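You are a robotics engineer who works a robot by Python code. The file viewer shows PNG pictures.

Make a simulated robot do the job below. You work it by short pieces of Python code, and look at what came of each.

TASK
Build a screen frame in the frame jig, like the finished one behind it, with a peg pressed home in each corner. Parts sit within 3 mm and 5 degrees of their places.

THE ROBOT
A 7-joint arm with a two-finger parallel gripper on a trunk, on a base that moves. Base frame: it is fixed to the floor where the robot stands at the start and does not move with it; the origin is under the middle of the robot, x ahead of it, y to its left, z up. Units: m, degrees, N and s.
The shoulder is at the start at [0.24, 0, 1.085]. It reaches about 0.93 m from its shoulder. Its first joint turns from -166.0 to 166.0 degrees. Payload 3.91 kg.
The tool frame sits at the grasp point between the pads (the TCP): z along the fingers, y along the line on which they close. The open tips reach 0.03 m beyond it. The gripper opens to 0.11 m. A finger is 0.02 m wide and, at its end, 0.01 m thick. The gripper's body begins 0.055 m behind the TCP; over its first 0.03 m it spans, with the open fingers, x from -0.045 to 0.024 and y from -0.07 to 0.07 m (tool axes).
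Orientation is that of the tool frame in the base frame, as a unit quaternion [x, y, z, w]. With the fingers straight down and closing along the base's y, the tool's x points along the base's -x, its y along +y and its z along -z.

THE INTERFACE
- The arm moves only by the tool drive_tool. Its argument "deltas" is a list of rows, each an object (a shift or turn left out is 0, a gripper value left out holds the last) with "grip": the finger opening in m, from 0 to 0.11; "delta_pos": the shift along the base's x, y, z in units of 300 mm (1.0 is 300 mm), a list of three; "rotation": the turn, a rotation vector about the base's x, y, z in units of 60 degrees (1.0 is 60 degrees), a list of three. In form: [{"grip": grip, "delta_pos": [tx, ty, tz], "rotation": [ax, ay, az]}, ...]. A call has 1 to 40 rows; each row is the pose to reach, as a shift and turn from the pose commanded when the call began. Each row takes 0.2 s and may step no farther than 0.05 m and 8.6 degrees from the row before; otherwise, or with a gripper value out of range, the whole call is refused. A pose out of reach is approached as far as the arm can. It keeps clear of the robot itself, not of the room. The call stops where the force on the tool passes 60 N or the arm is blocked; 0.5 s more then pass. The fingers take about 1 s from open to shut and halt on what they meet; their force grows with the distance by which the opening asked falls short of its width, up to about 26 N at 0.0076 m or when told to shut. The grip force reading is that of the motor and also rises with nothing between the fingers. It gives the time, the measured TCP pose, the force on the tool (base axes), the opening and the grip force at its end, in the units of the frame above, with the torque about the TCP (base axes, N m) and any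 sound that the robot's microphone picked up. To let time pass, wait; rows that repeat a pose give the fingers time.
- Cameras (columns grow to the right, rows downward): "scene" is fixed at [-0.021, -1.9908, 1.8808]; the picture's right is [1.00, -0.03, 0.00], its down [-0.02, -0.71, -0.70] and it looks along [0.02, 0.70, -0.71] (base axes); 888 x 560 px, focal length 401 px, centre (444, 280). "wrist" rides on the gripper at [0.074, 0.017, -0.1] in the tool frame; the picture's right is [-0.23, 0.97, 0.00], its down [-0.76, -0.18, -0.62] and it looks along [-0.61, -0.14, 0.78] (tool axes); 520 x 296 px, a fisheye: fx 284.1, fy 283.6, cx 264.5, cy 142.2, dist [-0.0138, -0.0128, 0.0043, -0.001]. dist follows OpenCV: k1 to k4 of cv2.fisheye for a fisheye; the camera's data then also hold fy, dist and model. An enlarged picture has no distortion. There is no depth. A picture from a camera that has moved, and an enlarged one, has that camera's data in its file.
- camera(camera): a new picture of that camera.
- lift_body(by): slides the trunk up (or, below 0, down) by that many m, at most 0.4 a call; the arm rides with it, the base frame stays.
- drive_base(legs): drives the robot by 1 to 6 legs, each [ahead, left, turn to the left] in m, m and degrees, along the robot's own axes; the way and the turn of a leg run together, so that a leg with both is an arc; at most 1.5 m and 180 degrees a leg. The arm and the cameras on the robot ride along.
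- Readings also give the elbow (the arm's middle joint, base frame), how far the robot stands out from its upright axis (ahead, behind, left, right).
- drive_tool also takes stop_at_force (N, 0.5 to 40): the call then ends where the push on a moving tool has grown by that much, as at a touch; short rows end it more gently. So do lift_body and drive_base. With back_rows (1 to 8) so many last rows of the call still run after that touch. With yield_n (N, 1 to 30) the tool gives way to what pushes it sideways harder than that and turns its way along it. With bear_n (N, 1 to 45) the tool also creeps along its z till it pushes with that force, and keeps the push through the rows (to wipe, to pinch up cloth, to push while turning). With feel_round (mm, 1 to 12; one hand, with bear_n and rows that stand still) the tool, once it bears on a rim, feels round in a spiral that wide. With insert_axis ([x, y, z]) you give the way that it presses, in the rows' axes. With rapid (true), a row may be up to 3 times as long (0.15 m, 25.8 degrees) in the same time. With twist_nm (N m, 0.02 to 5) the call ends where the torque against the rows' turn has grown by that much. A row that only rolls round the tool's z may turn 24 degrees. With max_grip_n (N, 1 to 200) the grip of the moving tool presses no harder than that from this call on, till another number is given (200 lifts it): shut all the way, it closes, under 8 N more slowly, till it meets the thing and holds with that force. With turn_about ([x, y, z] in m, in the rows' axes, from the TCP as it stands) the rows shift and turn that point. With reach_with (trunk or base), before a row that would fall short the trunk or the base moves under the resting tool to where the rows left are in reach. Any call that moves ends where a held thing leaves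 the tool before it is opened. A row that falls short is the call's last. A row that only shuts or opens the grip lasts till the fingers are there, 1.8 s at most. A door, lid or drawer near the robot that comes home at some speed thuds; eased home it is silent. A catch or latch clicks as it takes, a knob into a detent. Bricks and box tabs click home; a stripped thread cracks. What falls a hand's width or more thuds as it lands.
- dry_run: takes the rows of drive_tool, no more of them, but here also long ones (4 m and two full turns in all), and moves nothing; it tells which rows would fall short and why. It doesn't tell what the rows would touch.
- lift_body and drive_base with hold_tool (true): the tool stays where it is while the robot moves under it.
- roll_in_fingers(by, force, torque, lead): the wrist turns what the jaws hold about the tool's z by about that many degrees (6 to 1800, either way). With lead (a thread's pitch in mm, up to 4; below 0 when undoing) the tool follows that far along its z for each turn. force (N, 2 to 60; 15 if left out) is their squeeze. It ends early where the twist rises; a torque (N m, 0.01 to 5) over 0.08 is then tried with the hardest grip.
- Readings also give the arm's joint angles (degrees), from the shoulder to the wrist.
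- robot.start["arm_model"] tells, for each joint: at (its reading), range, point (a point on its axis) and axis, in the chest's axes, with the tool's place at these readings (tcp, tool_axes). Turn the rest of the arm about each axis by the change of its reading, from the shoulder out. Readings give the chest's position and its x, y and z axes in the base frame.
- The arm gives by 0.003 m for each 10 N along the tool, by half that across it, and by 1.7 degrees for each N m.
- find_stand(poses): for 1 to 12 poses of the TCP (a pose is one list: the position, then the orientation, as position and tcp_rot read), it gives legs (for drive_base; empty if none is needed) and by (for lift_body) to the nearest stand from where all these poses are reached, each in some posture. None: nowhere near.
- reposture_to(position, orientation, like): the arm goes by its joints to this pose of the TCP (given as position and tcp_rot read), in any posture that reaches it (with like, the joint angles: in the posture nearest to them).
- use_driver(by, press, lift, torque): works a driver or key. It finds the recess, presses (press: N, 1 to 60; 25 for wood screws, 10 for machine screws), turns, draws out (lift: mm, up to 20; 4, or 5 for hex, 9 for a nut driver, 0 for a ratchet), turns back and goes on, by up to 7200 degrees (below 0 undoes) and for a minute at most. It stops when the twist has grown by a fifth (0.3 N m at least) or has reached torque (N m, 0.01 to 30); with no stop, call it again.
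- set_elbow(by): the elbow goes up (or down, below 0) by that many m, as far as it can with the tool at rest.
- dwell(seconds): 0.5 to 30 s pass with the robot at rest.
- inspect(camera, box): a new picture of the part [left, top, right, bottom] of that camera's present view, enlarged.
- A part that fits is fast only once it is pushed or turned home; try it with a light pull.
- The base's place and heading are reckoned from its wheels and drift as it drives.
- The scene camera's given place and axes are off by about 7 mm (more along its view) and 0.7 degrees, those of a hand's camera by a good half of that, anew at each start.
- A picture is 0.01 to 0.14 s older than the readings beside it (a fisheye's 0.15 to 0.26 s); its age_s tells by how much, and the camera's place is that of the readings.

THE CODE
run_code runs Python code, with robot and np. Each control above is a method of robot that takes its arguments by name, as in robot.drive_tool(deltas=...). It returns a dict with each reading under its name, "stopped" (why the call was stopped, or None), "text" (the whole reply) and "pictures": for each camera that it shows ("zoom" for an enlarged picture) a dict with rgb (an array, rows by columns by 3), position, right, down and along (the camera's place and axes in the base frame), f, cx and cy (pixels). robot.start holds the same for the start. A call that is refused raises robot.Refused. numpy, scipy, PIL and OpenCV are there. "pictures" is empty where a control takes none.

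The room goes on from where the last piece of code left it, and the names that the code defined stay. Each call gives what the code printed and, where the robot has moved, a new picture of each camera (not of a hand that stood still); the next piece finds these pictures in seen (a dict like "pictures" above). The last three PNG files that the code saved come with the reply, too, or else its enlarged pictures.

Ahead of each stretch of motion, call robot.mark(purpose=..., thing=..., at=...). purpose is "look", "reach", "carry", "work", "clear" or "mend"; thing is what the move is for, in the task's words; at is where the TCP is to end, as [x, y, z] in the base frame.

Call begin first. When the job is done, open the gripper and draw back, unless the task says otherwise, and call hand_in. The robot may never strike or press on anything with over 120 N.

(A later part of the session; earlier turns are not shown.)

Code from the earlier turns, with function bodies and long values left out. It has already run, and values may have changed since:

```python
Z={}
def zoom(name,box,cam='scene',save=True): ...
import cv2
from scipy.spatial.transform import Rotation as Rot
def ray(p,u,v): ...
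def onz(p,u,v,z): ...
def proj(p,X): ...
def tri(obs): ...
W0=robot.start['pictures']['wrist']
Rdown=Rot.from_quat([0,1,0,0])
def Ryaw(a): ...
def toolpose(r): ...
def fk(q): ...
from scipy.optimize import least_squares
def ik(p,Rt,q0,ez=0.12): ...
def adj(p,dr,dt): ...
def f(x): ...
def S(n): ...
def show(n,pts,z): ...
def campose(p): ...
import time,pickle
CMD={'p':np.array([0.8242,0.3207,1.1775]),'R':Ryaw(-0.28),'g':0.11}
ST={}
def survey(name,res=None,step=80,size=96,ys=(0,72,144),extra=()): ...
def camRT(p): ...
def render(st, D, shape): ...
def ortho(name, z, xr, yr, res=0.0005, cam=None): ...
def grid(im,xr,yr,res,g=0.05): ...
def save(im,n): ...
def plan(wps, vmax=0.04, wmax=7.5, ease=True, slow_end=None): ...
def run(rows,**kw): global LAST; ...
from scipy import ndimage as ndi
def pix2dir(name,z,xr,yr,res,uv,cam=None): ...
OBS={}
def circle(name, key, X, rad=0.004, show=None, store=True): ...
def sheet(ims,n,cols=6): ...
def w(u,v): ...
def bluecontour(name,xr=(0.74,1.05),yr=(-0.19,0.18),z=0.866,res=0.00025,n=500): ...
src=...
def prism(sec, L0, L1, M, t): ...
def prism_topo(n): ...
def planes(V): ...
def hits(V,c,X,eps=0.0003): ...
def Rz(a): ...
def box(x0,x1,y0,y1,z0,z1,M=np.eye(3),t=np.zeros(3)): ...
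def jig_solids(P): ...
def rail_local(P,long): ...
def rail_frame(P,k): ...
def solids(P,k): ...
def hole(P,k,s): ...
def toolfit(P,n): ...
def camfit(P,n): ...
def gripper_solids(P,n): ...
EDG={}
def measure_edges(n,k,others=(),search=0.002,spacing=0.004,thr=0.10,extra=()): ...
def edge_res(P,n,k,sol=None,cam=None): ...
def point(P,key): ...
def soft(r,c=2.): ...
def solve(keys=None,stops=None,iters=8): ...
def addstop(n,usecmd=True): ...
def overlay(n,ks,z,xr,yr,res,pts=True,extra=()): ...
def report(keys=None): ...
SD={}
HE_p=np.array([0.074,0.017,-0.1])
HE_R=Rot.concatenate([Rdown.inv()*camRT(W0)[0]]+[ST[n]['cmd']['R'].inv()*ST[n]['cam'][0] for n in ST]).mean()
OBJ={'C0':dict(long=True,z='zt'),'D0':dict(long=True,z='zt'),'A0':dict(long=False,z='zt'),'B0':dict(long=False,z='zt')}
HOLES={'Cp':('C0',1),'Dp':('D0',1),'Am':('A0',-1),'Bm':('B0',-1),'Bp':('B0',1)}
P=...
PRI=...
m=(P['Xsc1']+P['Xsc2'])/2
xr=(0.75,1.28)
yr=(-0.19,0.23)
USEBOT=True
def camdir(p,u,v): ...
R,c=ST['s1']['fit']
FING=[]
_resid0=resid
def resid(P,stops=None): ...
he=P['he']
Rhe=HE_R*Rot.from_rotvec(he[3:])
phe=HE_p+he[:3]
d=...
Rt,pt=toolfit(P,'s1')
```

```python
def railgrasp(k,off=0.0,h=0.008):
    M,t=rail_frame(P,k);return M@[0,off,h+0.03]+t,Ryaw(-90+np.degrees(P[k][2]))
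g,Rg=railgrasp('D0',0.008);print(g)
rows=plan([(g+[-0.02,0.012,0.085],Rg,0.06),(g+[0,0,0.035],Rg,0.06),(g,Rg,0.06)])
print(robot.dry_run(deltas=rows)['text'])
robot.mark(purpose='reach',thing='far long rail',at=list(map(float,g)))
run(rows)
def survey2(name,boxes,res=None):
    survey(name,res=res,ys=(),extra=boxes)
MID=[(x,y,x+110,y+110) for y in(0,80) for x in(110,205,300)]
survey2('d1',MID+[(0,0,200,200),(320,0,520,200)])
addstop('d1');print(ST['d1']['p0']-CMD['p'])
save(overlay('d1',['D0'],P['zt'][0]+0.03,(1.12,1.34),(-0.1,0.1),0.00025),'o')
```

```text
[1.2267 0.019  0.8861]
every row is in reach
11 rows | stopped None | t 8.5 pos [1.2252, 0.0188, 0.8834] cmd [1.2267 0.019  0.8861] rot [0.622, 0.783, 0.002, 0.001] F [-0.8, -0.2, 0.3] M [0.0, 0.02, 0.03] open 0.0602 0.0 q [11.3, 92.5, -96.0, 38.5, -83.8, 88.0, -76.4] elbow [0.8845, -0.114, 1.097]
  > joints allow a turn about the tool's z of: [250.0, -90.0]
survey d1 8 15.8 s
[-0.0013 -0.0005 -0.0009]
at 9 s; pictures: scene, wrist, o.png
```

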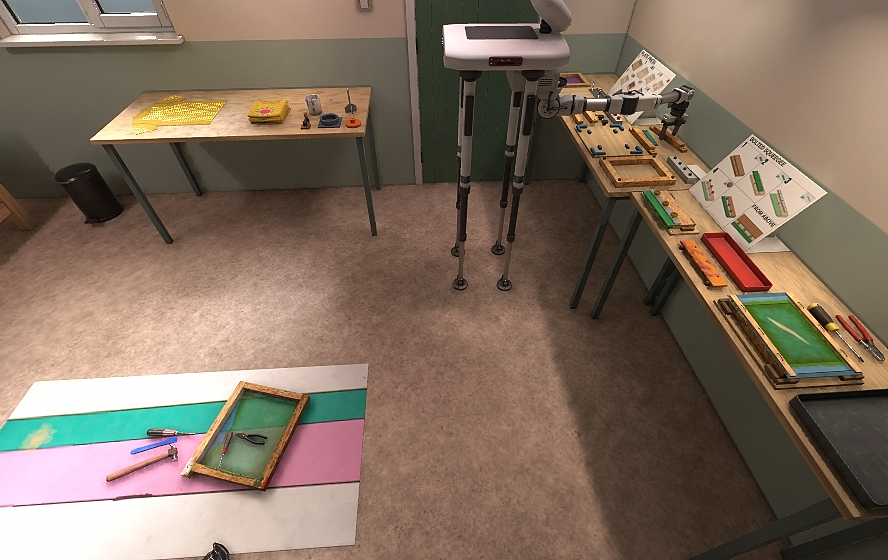

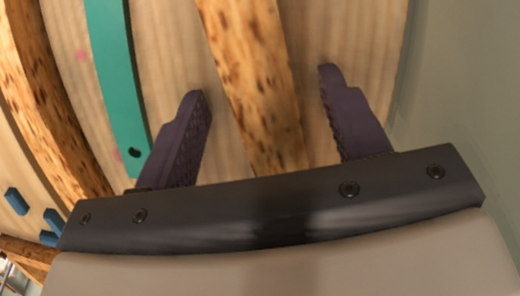

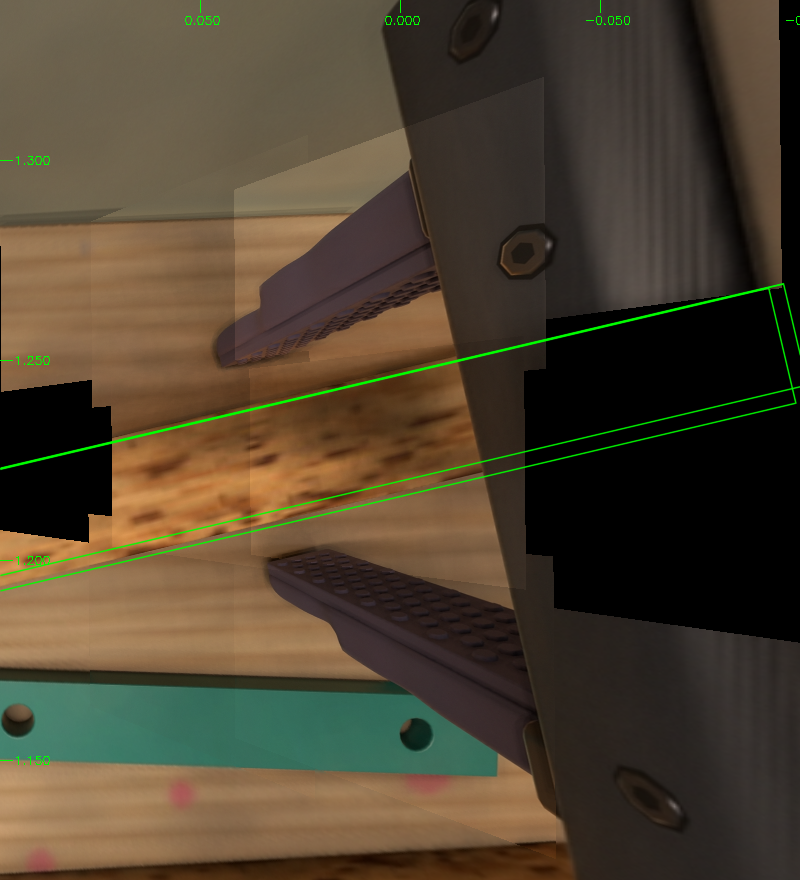

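```python
def spot(name,key,X,rad=0.005,ch=(1,-2,1),show=None,store=True):
    # centroid of a soft paint spot
    res=0.0002;h=rad*2.2;X=np.array(X,float)
    for it in range(3):
        xr=(X[0]-h,X[0]+h);yr=(X[1]-h,X[1]+h);im=ortho(name,X[2],xr,yr,res);g=cv2.GaussianBlur(np.log(im.astype(np.float32)+5)@np.array(ch,np.float32),(0,0),2)
        g=g-np.median(g);wv=np.clip(g-0.35*g.max(),0,None);lab,_=ndi.label(wv>0);wv=wv*(lab==lab[np.unravel_index(g.argmax(),g.shape)]);v,u=ndi.center_of_mass(wv)
        d=pix2dir(name,X[2],xr,yr,res,(u,v))[0];X[:2]=xr[1]-v*res,yr[1]-u*res
    if show is not None:
        im=im.copy();cv2.drawMarker(im,(int(round(u)),int(round(v))),(0,255,0),0,8);im=cv2.resize(im,(160,160));cv2.putText(im,name+' '+key,(2,12),0,0.4,(0,255,255),1);show.append(im)
    if store: OBS.setdefault(key,{})[name]=d
    return X
def down(n,x,y,z0,z1):
    c=ST[n]['fit'][1];return c+(np.array([x,y,z0])-c)*(z1-c[2])/(z0-c[2])
sh=[];zg=P['Xg1'][2];zt=P['zt'][0]
print(circle('d1','g1',down('d1',1.34-720*.00025,0.1-17*.00025,zt+.03,zg),0.005,sh),P['Xg1'])
X,_=circle('d1','g2',down('d1',1.34-734*.00025,0.1-416*.00025,zt+.03,zg),0.005,sh);print(X)
for key,uv in(('r1',(445,591)),('r2',(630,580)),('r3',(470,777))):
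    X1=spot('s1',key,down('s1',1.35-uv[1]*.0004,0.23-uv[0]*.0004,0.868,zt),show=sh)
    if key!='r3': print(X1,spot('d1',key,X1,show=sh))
    P['X'+key]=X1[:2]
_point0=point
def point(P,key):
    if key[0]=='r' and key[1].isdigit(): return np.r_[P['X'+key],P['zt'][0]]
    if key=='g2': return np.r_[P['Xg2'],P['Xg1'][2]]
    return _point0(P,key)
P['Xg2']=X[:2]
sheet(sh,'c')
print(solve());
for sr in (0.002,0.001):
    print([measure_edges('d1',k,others=[o for o in('C0','D0') if o!=k],search=sr) for k in('jig','C0','D0')]);print(solve())
report(['he','zp','zt','jig','C0','D0','Ts0','Ts1','Td1','Xg1','Xg2'])
print('tool-cmd',[(n,(toolfit(P,n)[1]-ST[n]['cmd']['p'])*1000,np.degrees((toolfit(P,n)[0]*ST[n]['cmd']['R'].inv()).as_rotvec())) for n in ST])
save(overlay('d1',['D0','C0','jig'],P['zt'][0]+0.03,(0.95,1.32),(-0.12,0.14),0.0003),'o')
```

```text
(array([1.1467, 0.0968, 0.8562]), np.float64(0.005016229780997347)) [1.1457 0.0951 0.8562]
[ 1.1423 -0.023   0.8562]
[1.1178 0.0431 0.8481] [1.118  0.045  0.8481]
[ 1.1228 -0.0356  0.8481] [ 1.1217 -0.0335  0.8481]
60.800736325015755
[34, 56, 35]
103.71033590488977
[32, 58, 35]
91.89266453137023
he [-5.   0.1 -1.2  2.4  3.8 -8.6] +- [0.3 0.3 0.5 1.2 1.5 1.7]
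zp [860.2] +- [0.7]
zt [848.6] +- [0.7]
jig [899.1  -3.2  37.5] +- [0.5 0.6 1.9]
C0 [1084.5   -8.8   60.5] +- [0.5 0.5 2. ]
D0 [1229.1   12.7  235.8] +- [0.6 0.7 2.1]
Ts0 [-0.9  0.4  0.6  0.3 -0.1 -0. ] +- [0.6 0.6 0.5 1.2 1.4 1.1]
Ts1 [ 1.1  0.  -0.8  0.5  1.  -0.5] +- [0.5 0.5 0.5 1.3 1.3 1. ]
Td1 [-0.2 -0.4  0.2  0.6 -1.2  0.5] +- [0.6 0.6 0.5 1.2 1.2 1.3]
Xg1 [1146.    96.2  856.1] +- [0.5 0.6 0.7]
Xg2 [1142.2  -23.6] +- [0.6 0.7]
tool-cmd [('s0', array([-1.0087,  0.6697,  0.6876]), array([0.0281, 0.0039, 0.0076])), ('s1', array([1.0024, 0.0154, 0.6305]), array([ 0.0684,  0.0984, -0.1427])), ('d1', array([-1.5456, -0.9438, -0.7677]), array([ 0.1068, -0.2277, -0.1038]))]
at 9 s; pictures: c.png, o.png
```

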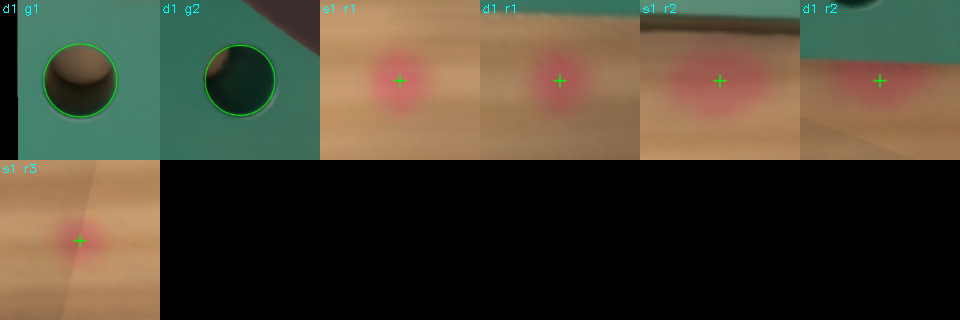

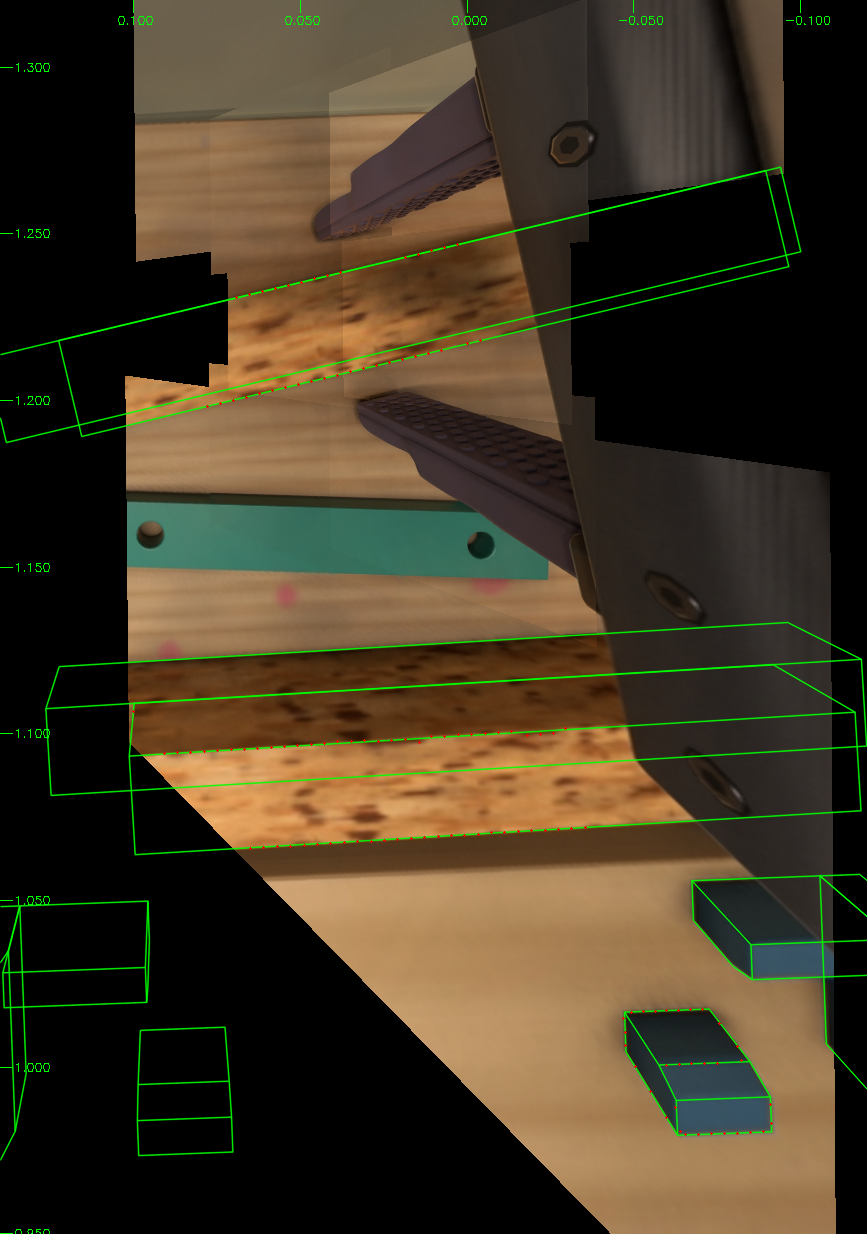

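```python
del OBS['r2']['d1'];print(solve())
def inhand(n,k):
    Rt,pt=toolfit(P,n);M,t=rail_frame(P,k);return Rt.inv().apply(t-pt),np.degrees((Rt.inv()*Rot.from_matrix(M)*Ryaw(-90)).as_rotvec())
h,da=inhand('d1','D0');print('rail origin in tool',h,da)
def slot(dx,dy):
    x,y,a=P['jig'];return np.array([x,y,P['zp'][0]])+Rz(a)@[dx,dy,0]
robot.mark(purpose='reach',thing='far long rail',at=list(map(float,CMD['p'])))
r=run([dict(grip=0.0)])
assert 0.024<r['opening']<0.032
h[1]=0;HD=h.copy();Rp=Ryaw(-90+np.degrees(P['jig'][2]));tp=slot(0.095,0)-Rp.apply(h);print('place',tp)
hov=tp+[0,0,0.06]
robot.mark(purpose='carry',thing='far long rail',at=list(map(float,tp)))
p=CMD['p'].copy()
run(plan([(p+[-0.002,0,0.03],None,None),(p+[-0.05,-0.002,0.068],Ryaw(-80),None),(hov,Rp,None)]))
survey('d2',ys=(0,80),size=110,step=95)
addstop('d2')
save(overlay('d2',['jig','C0'],P['zp'][0]+0.014,(0.75,1.2),(-0.16,0.12),0.0004),'o')
```

```text
78.63738784195517
rail origin in tool [-0.0062  0.0024  0.0368] [ 0.2348 -0.0559 -0.3347]
1 rows | stopped None | t 9.5 pos [1.2251, 0.0187, 0.8836] cmd [1.2267 0.019  0.8861] rot [0.621, 0.784, 0.004, 0.001] F [-0.1, 0.1, 0.7] M [0.05, 0.01, 0.04] open 0.0297 26.2 q [11.3, 92.5, -96.0, 38.5, -83.8, 88.0, -76.4] elbow [0.8844, -0.1132, 1.0984]
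  > mean force: [-0.02, -0.05, 0.21]
  > joints allow a turn about the tool's z of: [250.0, -90.0]
place [0.9938 0.0065 0.8971]
9 rows | stopped None | t 11.8 pos [0.9936, 0.0069, 0.9569] cmd [0.9938 0.0065 0.9571] rot [0.693, 0.721, 0.001, 0.002] F [0.2, -0.4, -2.2] M [-0.04, 0.03, -0.04] open 0.0296 26.2 q [44.9, 103.2, -88.0, 108.4, -77.1, 87.7, -29.1] elbow [0.802, -0.2986, 1.1695]
  > joints allow a turn about the tool's z of: [210.0, -140.0]
survey d2 12 19.4 s
at 12 s; pictures: scene, wrist, o.png
```

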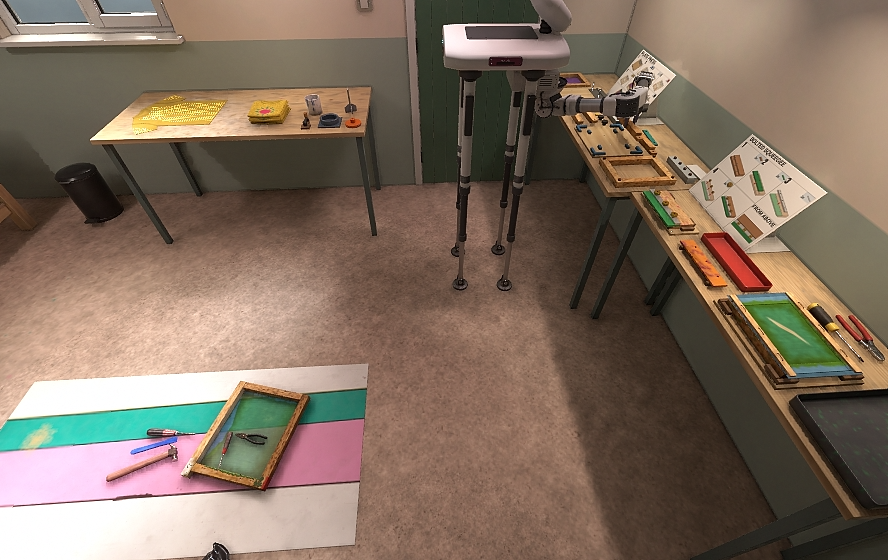

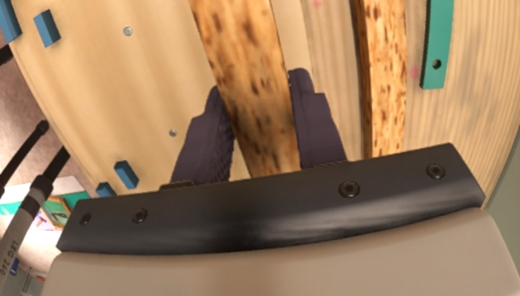

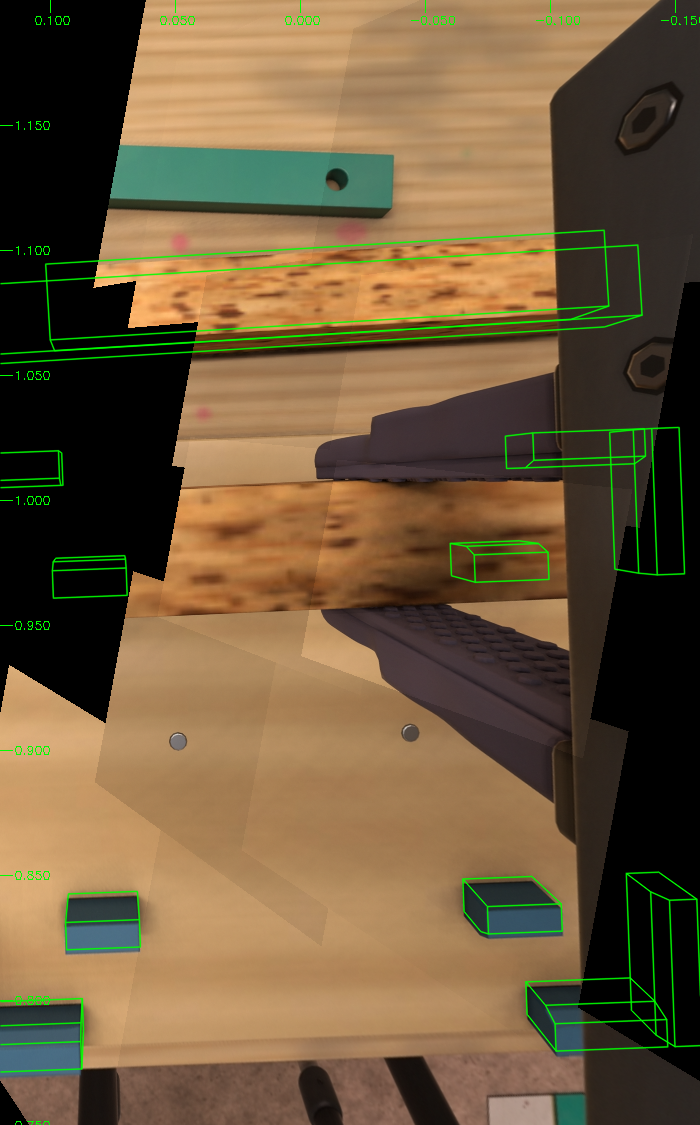

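```python
def heldbox(n,h,L=0.14):
    Rt,pt=toolfit(P,n);return box(h[0]-L,h[0]+L,-.018,.018,h[2]-.032,h[2],Rt.as_matrix(),pt)
def locate(n,keys,objs,extra=(),others=(),srs=(0.002,0.001),full=True):
    sh=[]
    for key,rad in keys:
        X=point(P,key)
        if key[0]=='r' and key[1].isdigit(): spot(n,key,X,show=sh)
        else: circle(n,key,X,rad,sh)
    if sh: sheet(sh,'c');solve(['T'+n],stops=[n])
    for sr in srs:
        c=[measure_edges(n,k,others=[o for o in list(objs)+list(others) if o!=k],search=sr,extra=extra) for k in objs];solve(['T'+n]+[k for k in objs if k not in SD],stops=[n])
    print(n,'edges',c,'cost',solve() if full else '',[(k,round(np.median(abs(edge_res(P,n,k)))*1000,2)) for k in objs if EDG[(n,k)] is not None])
    Rt,pt=toolfit(P,n);print(n,'tool-cmd',((pt-ST[n]['cmd']['p'])*1000).round(2),np.degrees((Rt*ST[n]['cmd']['R'].inv()).as_rotvec()).round(2))
def toolortho(n,zt_,xr,yr,res):
    he=P['he'];Rhe=HE_R*Rot.from_rotvec(he[3:]);phe=HE_p+he[:3]
    X,Y=np.meshgrid(np.arange(xr[1],xr[0],-res),np.arange(yr[0],yr[1],res),indexing='ij')
    return render(ST[n],(np.stack([X.ravel(),Y.ravel(),np.full(X.size,zt_)],1)-phe)@Rhe.as_matrix(),X.shape)
def heldcheck(n0,n1,h):
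    res=0.0001;xr=(-0.03,0.05);yr=(-0.025,0.025);a=toolortho(n0,h[2]-0.03,xr,yr,res);b=toolortho(n1,h[2]-0.03,xr,yr,res)
    def hp(im): g=np.log(im.astype(np.float32).mean(2)+10);return cv2.GaussianBlur(g,(0,0),2)-cv2.GaussianBlur(g,(0,0),25)
    A,B=hp(a),hp(b)
    for r0 in (60,250,440):
        m=cv2.matchTemplate(A[r0-40:r0+220,100:400],B[r0:r0+180,150:350],cv2.TM_CCOEFF_NORMED);v,u=np.unravel_index(m.argmax(),m.shape)
        print('at tool x %.3f: moved x %.2f y %.2f mm, score %.2f'%(xr[1]-(r0+90)*res,(v-40)*res*1000,-(u-50)*res*1000,m.max()))
    for im in(a,b):
        for y in(-.015,.015): u=int((y-yr[0])/res);im[::4,u]=(0,255,0)
    save(np.hstack([a,b]),'held')
locate('d2',[('sc1',.0038),('sc2',.0038),('g2',.005),('r1',0),('r3',0)],['jig','C0'],extra=[heldbox('d2',HD)])
report(['he','zp','zt','jig','jd','C0','D0'])
h,da=inhand('d1','D0');print(h,da)
heldcheck('d1','d2',h)
print([(n,((toolfit(P,n)[1]-ST[n]['cmd']['p'])*1000).round(2),np.degrees((toolfit(P,n)[0]*ST[n]['cmd']['R'].inv()).as_rotvec()).round(2)) for n in ST])
zoom('hold',[590,85,700,175])
```

```text
d2 edges [109, 65] cost 93.06496193711509 [('jig', np.float64(0.17)), ('C0', np.float64(0.15))]
d2 tool-cmd [0.17 0.69 0.52] [-0.13 -0.31  0.19]
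he [-4.9  0.1 -1.2  2.   4.2 -8. ] +- [0.3 0.3 0.5 1.  1.4 1.6]
zp [860.3] +- [0.7]
zt [848.5] +- [0.7]
jig [898.7  -3.2  36.9] +- [0.5 0.5 1.8]
jd [ 12.8  13.9   2.8   3.9 110.6 140.5  45.1  45.   31.4  70.   99.9] +- [0.1 0.1 0.1 0.1 0.2 0.2 0.3 0.3 0.2 0.1 0.2]
C0 [1084.1   -8.9   59.7] +- [0.4 0.5 1.9]
D0 [1228.7   12.5  234.7] +- [0.5 0.6 2. ]
[-0.0062  0.0025  0.0367] [ 0.1939 -0.0752 -0.3151]
at tool x 0.035: moved x -0.20 y -2.60 mm, score 0.99
at tool x 0.016: moved x -0.10 y -2.60 mm, score 0.95
at tool x -0.003: moved x -0.20 y -2.60 mm, score 0.88
[('s0', array([-1.15,  0.78,  0.66]), array([-0.01,  0.03, -0.02])), ('s1', array([0.66, 0.04, 0.65]), array([ 0.08,  0.12, -0.16])), ('d1', array([-1.9 , -1.17, -0.85]), array([ 0.12, -0.17, -0.14])), ('d2', array([0.17, 0.69, 0.52]), array([-0.13, -0.31,  0.19]))]
hold {'f': 2493.3, 'cx': -806.7, 'cy': 1213.3}
at 12 s; pictures: c.png, held.png, hold.png
```

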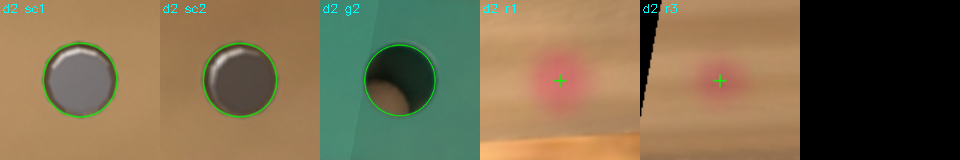

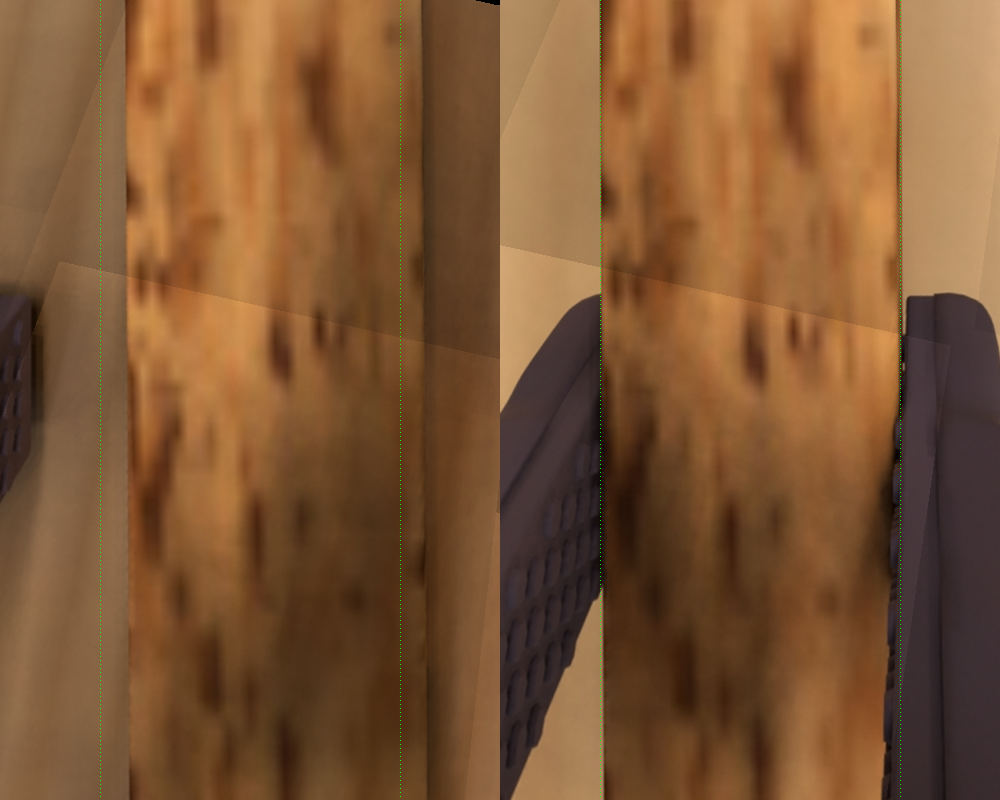

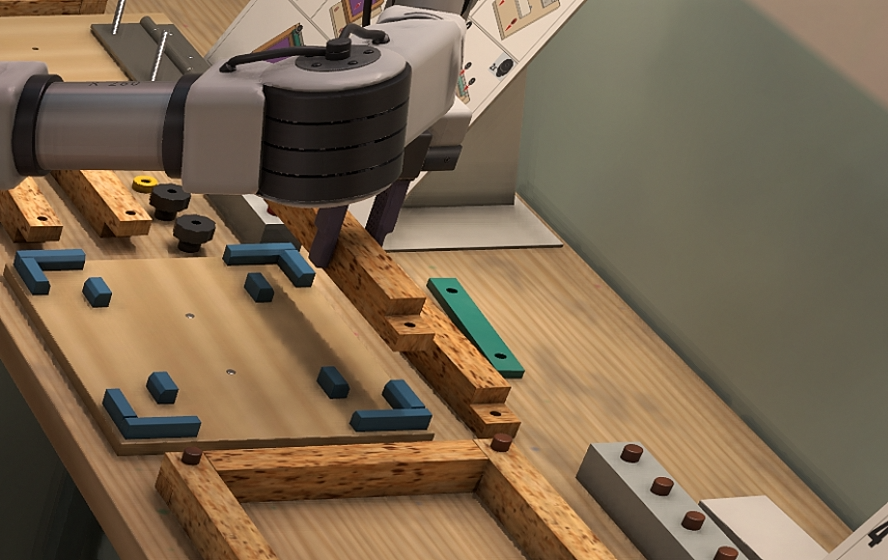

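```python
def aim(n,Rt_,pt_):
    # command that puts the real tool at (Rt_,pt_), given the offset seen at stop n
    Rt,pt=toolfit(P,n);return pt_-(pt-ST[n]['cmd']['p']),(Rt*ST[n]['cmd']['R'].inv()).inv()*Rt_
h=np.array([-0.00635,0,0.0367]);Rp=Ryaw(-90+np.degrees(P['jig'][2]));tp=slot(0.095,0)-Rp.apply(h)
pc,Rc=aim('d2',Rp,tp);print(pc)
robot.mark(purpose='carry',thing='far long rail',at=list(map(float,pc)))
def line(p,R=None,g=None,step=0.005,first=0.35,hold=0):
    d=np.array(p)-CMD['p'];n=max(1,int(np.ceil(np.linalg.norm(d)/step)));rv=np.degrees(((R or CMD['R'])*CMD['R'].inv()).as_rotvec())/60 if R is not None else np.zeros(3);rows=[]
    for i in range(1,n+1):
        s=i/n;u=min(1,s/first);rows.append(dict(grip=float(CMD['g'] if g is None else g),delta_pos=[float(d[0]*u/0.3),float(d[1]*u/0.3),float(d[2]*s/0.3)],rotation=[float(a*u) for a in rv]))
    return rows+[rows[-1]]*hold
r=run(line(pc-[0,0,0.0007],Rc,hold=2),stop_at_force=10)
survey('d3',ys=(0,80),size=110,step=137);addstop('d3')
zoom('z',[590,115,680,175])
```

```text
[0.9933 0.006  0.8965]
15 rows | stopped None | t 14.9 pos [0.9927, 0.0057, 0.8973] cmd [0.9933 0.006  0.8958] rot [0.695, 0.719, 0.0, 0.0] F [2.3, 0.2, 0.7] M [0.01, -0.09, -0.01] open 0.0296 26.1 q [44.4, 99.1, -94.0, 109.5, -82.6, 83.3, -27.8] elbow [0.8045, -0.3012, 1.1412]
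  > mean force: [2.48, 0.06, 0.22]
  > joints allow a turn about the tool's z of: [200.0, -140.0]
survey d3 8 11.8 s
z {'f': 3739.9, 'cx': -1338.7, 'cy': 1540.0}
at 15 s; pictures: scene, wrist, z.png
```

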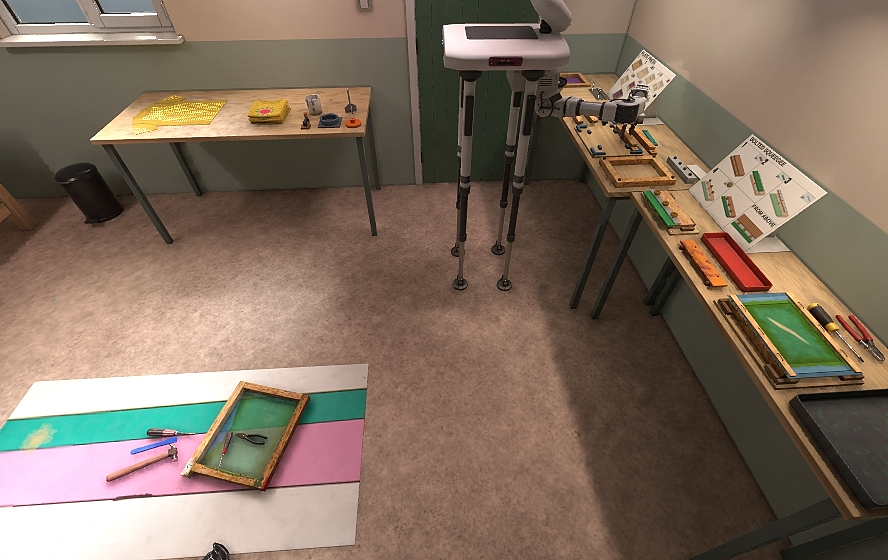

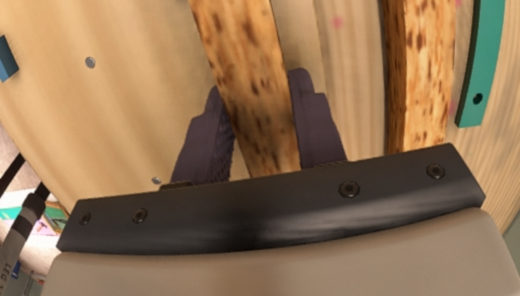

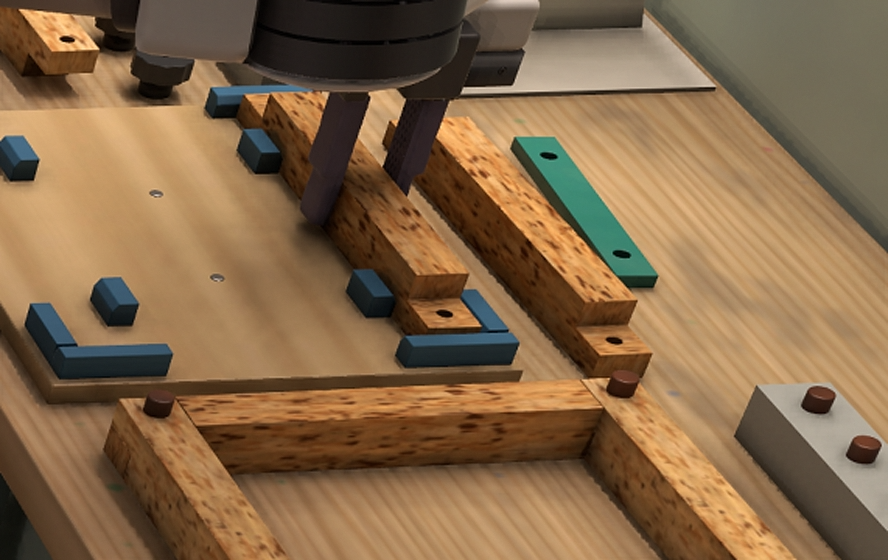

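```python
locate('d3',[('sc1',.0038),('g2',.005),('r1',0),('r3',0)],['jig','C0'],extra=[heldbox('d3',h)])
Rt,pt=toolfit(P,'d3');print('rail origin',pt+Rt.apply(h),'slot',slot(0.095,0))
for n in ST: print(n,((toolfit(P,n)[1]-ST[n]['cmd']['p'])*1000).round(2),np.degrees((toolfit(P,n)[0]*ST[n]['cmd']['R'].inv()).as_rotvec()).round(2))
def opening(g):
    return [dict(grip=g)]
robot.mark(purpose='clear',thing='far long rail',at=list(map(float,CMD['p']+[0,0,0.04])))
run(opening(0.05))
g,Rg=railgrasp('C0',0.0);print(g)
robot.mark(purpose='reach',thing='second long rail',at=list(map(float,g)))
p=CMD['p'].copy()
run(plan([(p+[0,0,0.028],None,None),((p+g)/2+[0,0,0.052],None,None),(g+[0,0,0.032],Rg,None),(g,Rg,None)],vmax=0.03))
survey('c1',ys=(0,80),size=110,step=103);addstop('c1')
OBJ['D1']=dict(long=True,z='zp');P['D1']=np.r_[slot(0.095,0)[:2],P['jig'][2]];PRI['D1']=(P['D1'].copy(),np.array([.002,.0005,.01]))
save(overlay('c1',['jig','C0','D1'],P['zt'][0]+0.03,(0.88,1.2),(-0.1,0.1),0.0003),'o')
```

```text
d3 edges [29, 33] cost 121.46356952923222 [('jig', np.float64(0.14)), ('C0', np.float64(0.18))]
d3 tool-cmd [0.   0.7  1.59] [-0.15 -0.14 -0.05]
rail origin [0.9934 0.0003 0.8607] slot [0.9935 0.0001 0.8602]
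s0 [-1.26  0.71  0.56] [-0.01  0.04 -0.  ]
s1 [ 0.5  -0.1   0.62] [ 0.08  0.1  -0.15]
d1 [-1.89 -1.4  -0.97] [ 0.14 -0.17 -0.13]
d2 [0.08 0.45 0.44] [-0.11 -0.33  0.21]
d3 [0.   0.7  1.59] [-0.15 -0.14 -0.05]
1 rows | stopped None | t 15.7 pos [0.9923, 0.0052, 0.895] cmd [0.9933 0.006  0.8958] rot [0.695, 0.719, -0.002, -0.002] F [0.3, -0.4, 0.3] M [-0.02, -0.02, 0.01] open 0.0495 0.1 q [44.3, 99.0, -94.1, 109.5, -82.5, 83.3, -27.8] elbow [0.8069, -0.3044, 1.1383]
  > mean force: [1.17, -0.18, 0.88]
  > joints allow a turn about the tool's z of: [200.0, -140.0]
[ 1.084  -0.0091  0.8865]
8 rows | stopped None | t 17.7 pos [1.0838, -0.009, 0.8868] cmd [ 1.084  -0.0091  0.8865] rot [0.686, 0.728, 0.0, -0.001] F [-0.2, 0.0, 1.0] M [0.0, 0.01, -0.03] open 0.0495 0.0 q [37.5, 96.7, -95.8, 89.7, -83.2, 84.2, -42.0] elbow [0.8333, -0.2663, 1.1231]
  > joints allow a turn about the tool's z of: [220.0, -130.0]
survey c1 10 14.8 s
at 18 s; pictures: scene, wrist, c.png, o.png
```

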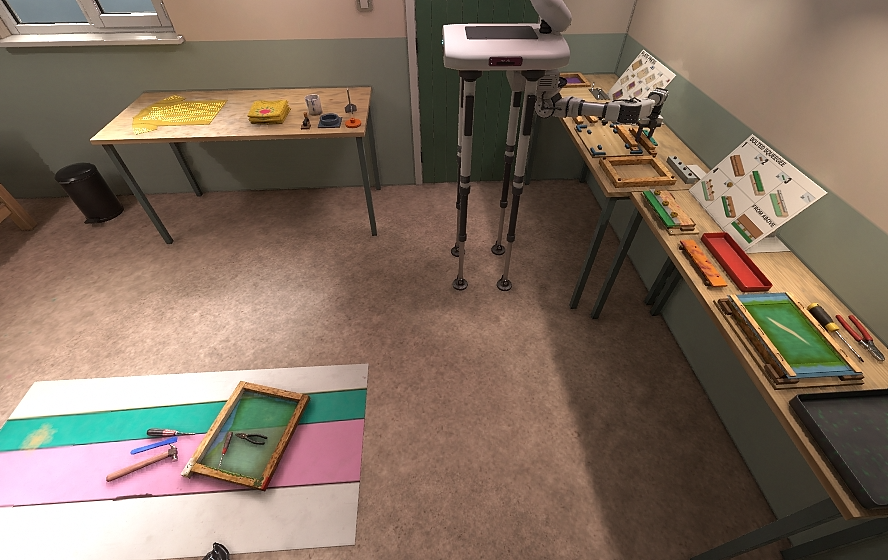

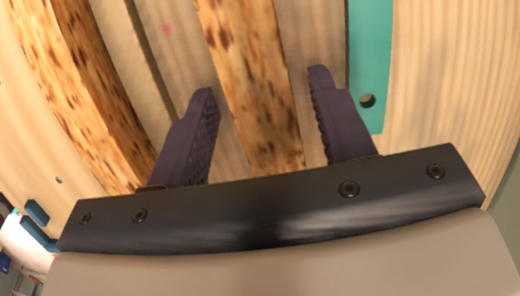

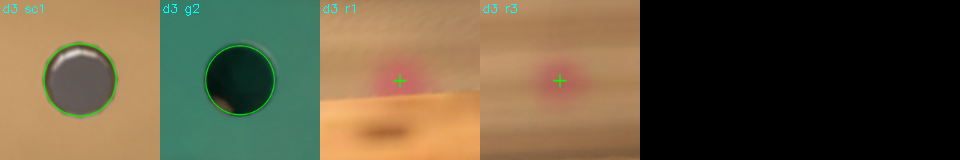

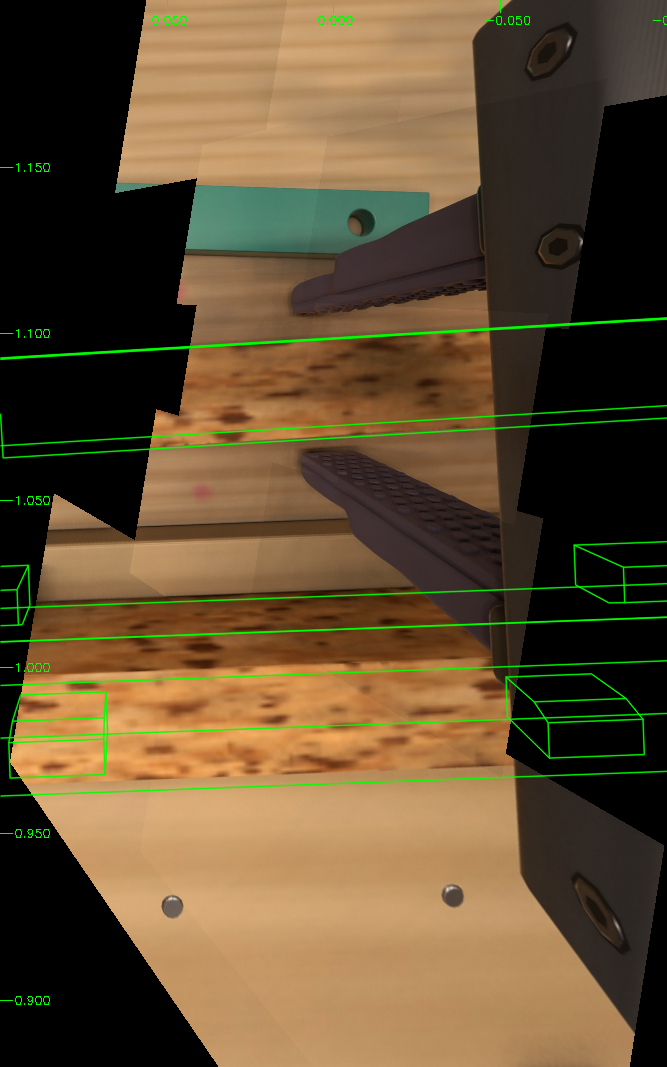

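```python
del OBS['r1']['d3']
locate('c1',[('sc1',.0038),('sc2',.0038),('g2',.005),('r3',0)],['C0','D1'],srs=(0.003,0.0015))
report(['he','zp','zt','jig','C0','D1','Tc1']);print(slot(0.095,0))
hC,da=inhand('c1','C0');print(hC,da)
save(overlay('c1',['jig','C0','D1'],P['zt'][0]+0.03,(0.88,1.2),(-0.1,0.1),0.0003),'o')
zoom('z',[590,115,680,175])
Rp=Ryaw(-90+np.degrees(P['jig'][2]));h=hC*[1,0,1];tp=slot(-0.095,0)-Rp.apply(h);hov=tp+[0,0,0.06];p=CMD['p'].copy()
wp=[(p+[0,0,0.035],None,None),(p+[-0.06,0,0.075],None,None),(hov,Rp,None)]
print(tp,robot.dry_run(deltas=plan(wp+[(tp,Rp,None)]))['text'])
```

```text
c1 edges [40, 50] cost 134.3767379626671 [('C0', np.float64(0.48)), ('D1', np.float64(0.41))]
c1 tool-cmd [-0.66  0.27  2.21] [ 0.04 -0.03 -0.13]
he [-4.8  0.  -1.3  2.   4.2 -7.2] +- [0.3 0.3 0.5 0.9 1.3 1.4]
zp [859.7] +- [0.6]
zt [847.9] +- [0.6]
jig [898.6  -3.4  36.9] +- [0.4 0.5 1.7]
C0 [1084.    -9.1   60. ] +- [0.4 0.4 1.7]
D1 [994.3   0.1  38.2] +- [0.4 0.5 2.2]
Tc1 [-0.   0.1  1.9 -0.5 -1.1 -1.4] +- [0.3 0.3 0.3 1.2 0.9 0.8]
[0.9935 0.0001 0.8597]
[-0.0003  0.0006  0.0408] [ 0.0297 -0.0334 -0.1229]
z {'f': 3739.9, 'cx': -1338.7, 'cy': 1540.0}
[ 0.8036 -0.0066  0.9005] every row is in reach
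at 18 s; pictures: scene, wrist, c.png, o.png, z.png
```

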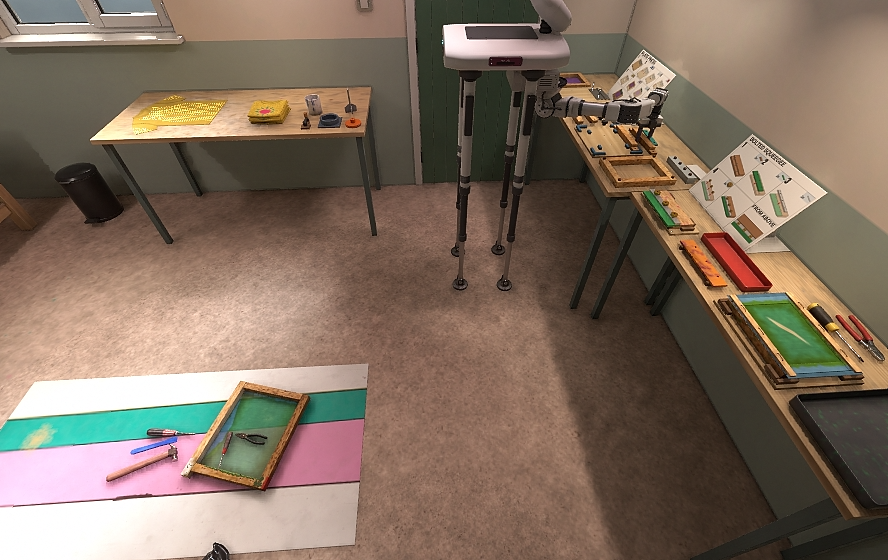

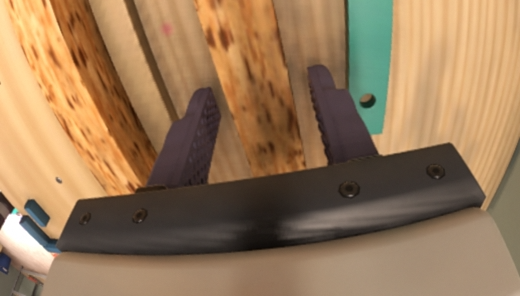

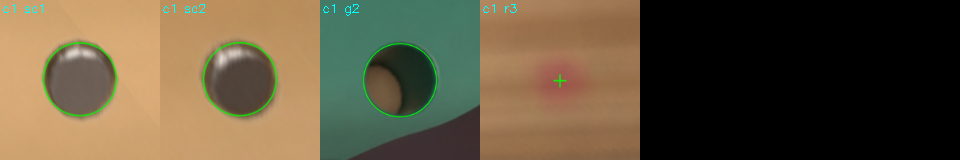

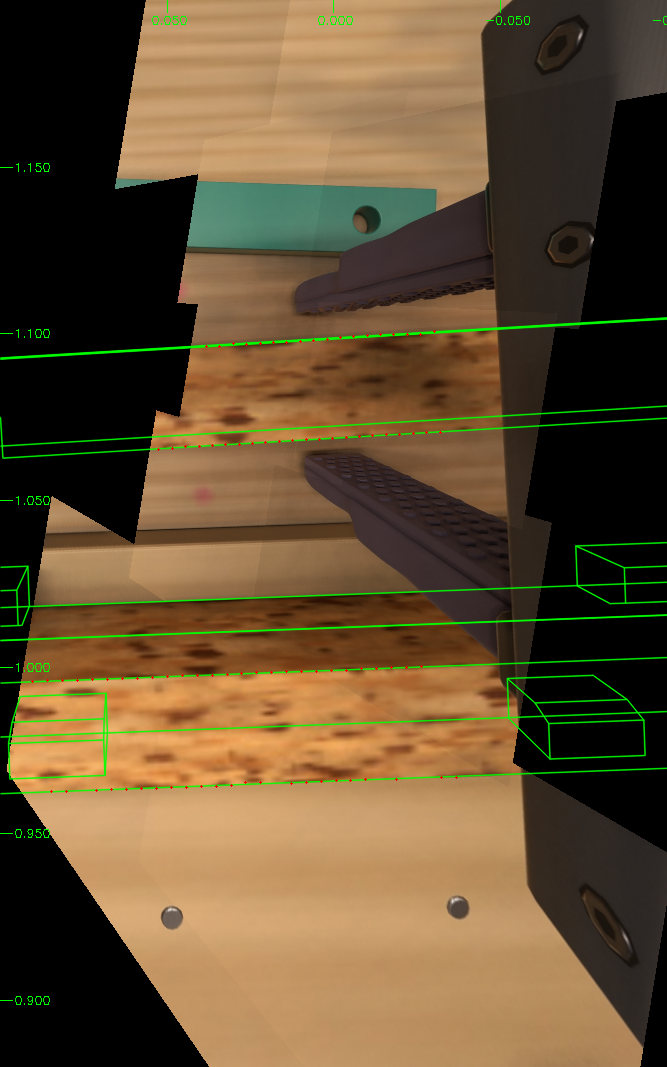

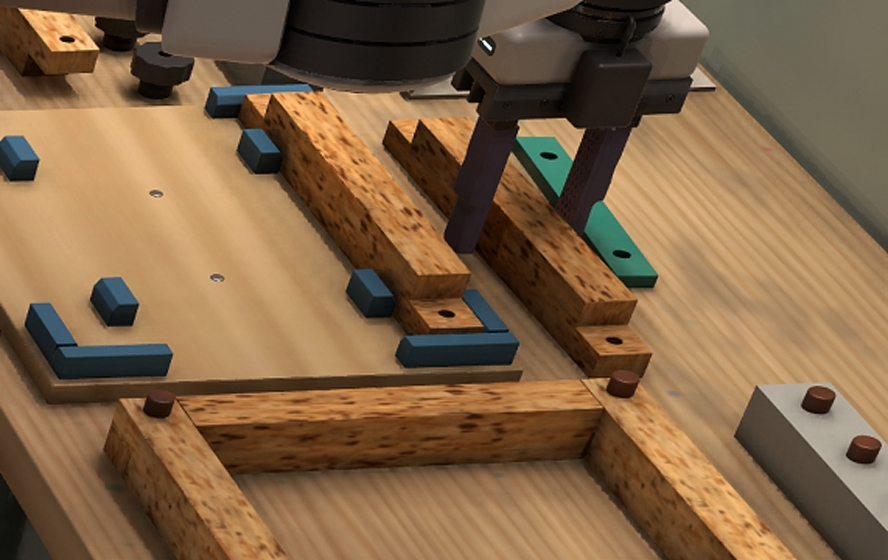

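```python
_plan0=plan
def plan(wps,tail=0.0008,**kw):
    rows=_plan0(wps,**kw)
    if tail:
        e=np.array(rows[-1]['delta_pos']);b=np.array(rows[-2]['delta_pos']) if len(rows)>1 else np.zeros(3);L=np.linalg.norm(e-b)*0.3
        if L>2*tail:
            m=dict(rows[-1]);m['delta_pos']=[float(a) for a in e+(b-e)*tail/L];rows.insert(-1,m)
    return rows
PRI['Tc1']=(np.array([0,0,0.002,0,0,0]),np.r_[.0007,.0007,.002,[np.radians(.1)]*3])
robot.mark(purpose='reach',thing='second long rail',at=list(map(float,CMD['p'])))
r=run(opening(0.0));assert 0.024<r['opening']<0.032
tp[2]-=0.0015
robot.mark(purpose='carry',thing='second long rail',at=list(map(float,tp)))
run(plan(wp))
survey('c2',ys=(0,80),size=110,step=103);addstop('c2')
def heldfit(n0,n1,h,xr=(-0.02,0.045)):
    # rail top in the tool frame at n1, from its grain as seen at n0 (where its origin was h)
    res=0.0001;yr=(-0.011,0.011);he=P['he'];Rhe=HE_R*Rot.from_rotvec(he[3:]);phe=HE_p+he[:3]
    X,Y=np.meshgrid(np.arange(xr[1],xr[0],-0.0002),np.arange(yr[0],yr[1],0.0002),indexing='ij');Q=np.stack([X.ravel(),Y.ravel(),np.zeros(X.size)],1)
    def hp(im): g=np.log(im.astype(np.float32).mean(2)+10);g=cv2.GaussianBlur(g,(0,0),1.2)-cv2.GaussianBlur(g,(0,0),8);return (g-g.mean())/g.std()
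    def img(n,o,rv): return hp(render(ST[n],(Rot.from_rotvec(rv).apply(Q)+o-phe)@Rhe.as_matrix(),X.shape))
    o0=np.array([0,h[1],h[2]-0.03]);A=img(n0,o0,[0,0,0])
    def f(x): return (img(n1,np.array([0,0,o0[2]])+x[:3]*1e-3,np.radians([0,x[3],x[4]]))-A).ravel()
    c=[(np.mean(f(np.array([dx,0,0,0,0]))**2),dx) for dx in np.arange(-3,3.1,0.5)];x=np.array([min(c)[1],0,0,0,0.])
    for it in range(8):
        r0=f(x);J=np.stack([(f(x+e*0.15)-f(x-e*0.15))/0.3 for e in np.eye(5)],1);x=x-np.linalg.lstsq(J,r0,rcond=None)[0]
    print('grain shift mm',x[:3].round(2),'pitch,yaw deg',x[3:].round(2),'misfit',np.mean(f(x)**2).round(3))
    return np.array([h[0]+x[0]*1e-3,x[1]*1e-3,h[2]+x[2]*1e-3])
print(heldfit('d1','d2',inhand('d1','D0')[0]))
hC2=heldfit('c1','c2',hC);print(hC2)
save(overlay('c2',['jig','D1'],P['zp'][0]+0.014,(0.72,1.1),(-0.16,0.12),0.0004),'o')
```

```text
1 rows | stopped None | t 18.5 pos [1.0837, -0.009, 0.887] cmd [ 1.084  -0.0091  0.8865] rot [0.686, 0.728, 0.0, -0.001] F [-0.3, 0.3, -0.4] M [0.0, 0.02, 0.0] open 0.0294 26.3 q [37.5, 96.7, -95.8, 89.7, -83.2, 84.2, -42.0] elbow [0.8291, -0.2652, 1.1258]
  > mean force: [-0.24, 0.28, 0.46]
  > joints allow a turn about the tool's z of: [220.0, -130.0]
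12 rows | stopped None | t 21.4 pos [0.8025, -0.0084, 0.9589] cmd [ 0.8036 -0.0066  0.9605] rot [0.693, 0.721, 0.0, 0.0] F [-0.1, 0.1, -1.5] M [-0.02, 0.01, -0.01] open 0.0294 26.0 q [60.9, 106.6, -78.3, 143.2, -70.9, 83.5, -9.6] elbow [0.7204, -0.3603, 1.1923]
  > joints allow a turn about the tool's z of: [180.0, -170.0]
survey c2 10 18.7 s
grain shift mm [-0.27 -0.2   0.1 ] pitch,yaw deg [-0.17  0.05] misfit 0.096
[-0.0064 -0.0002  0.037 ]
grain shift mm [-0.45 -0.25 -1.6 ] pitch,yaw deg [-0.67 -0.05] misfit 0.15
[-0.0008 -0.0002  0.0392]
at 21 s; pictures: scene, wrist, o.png
```

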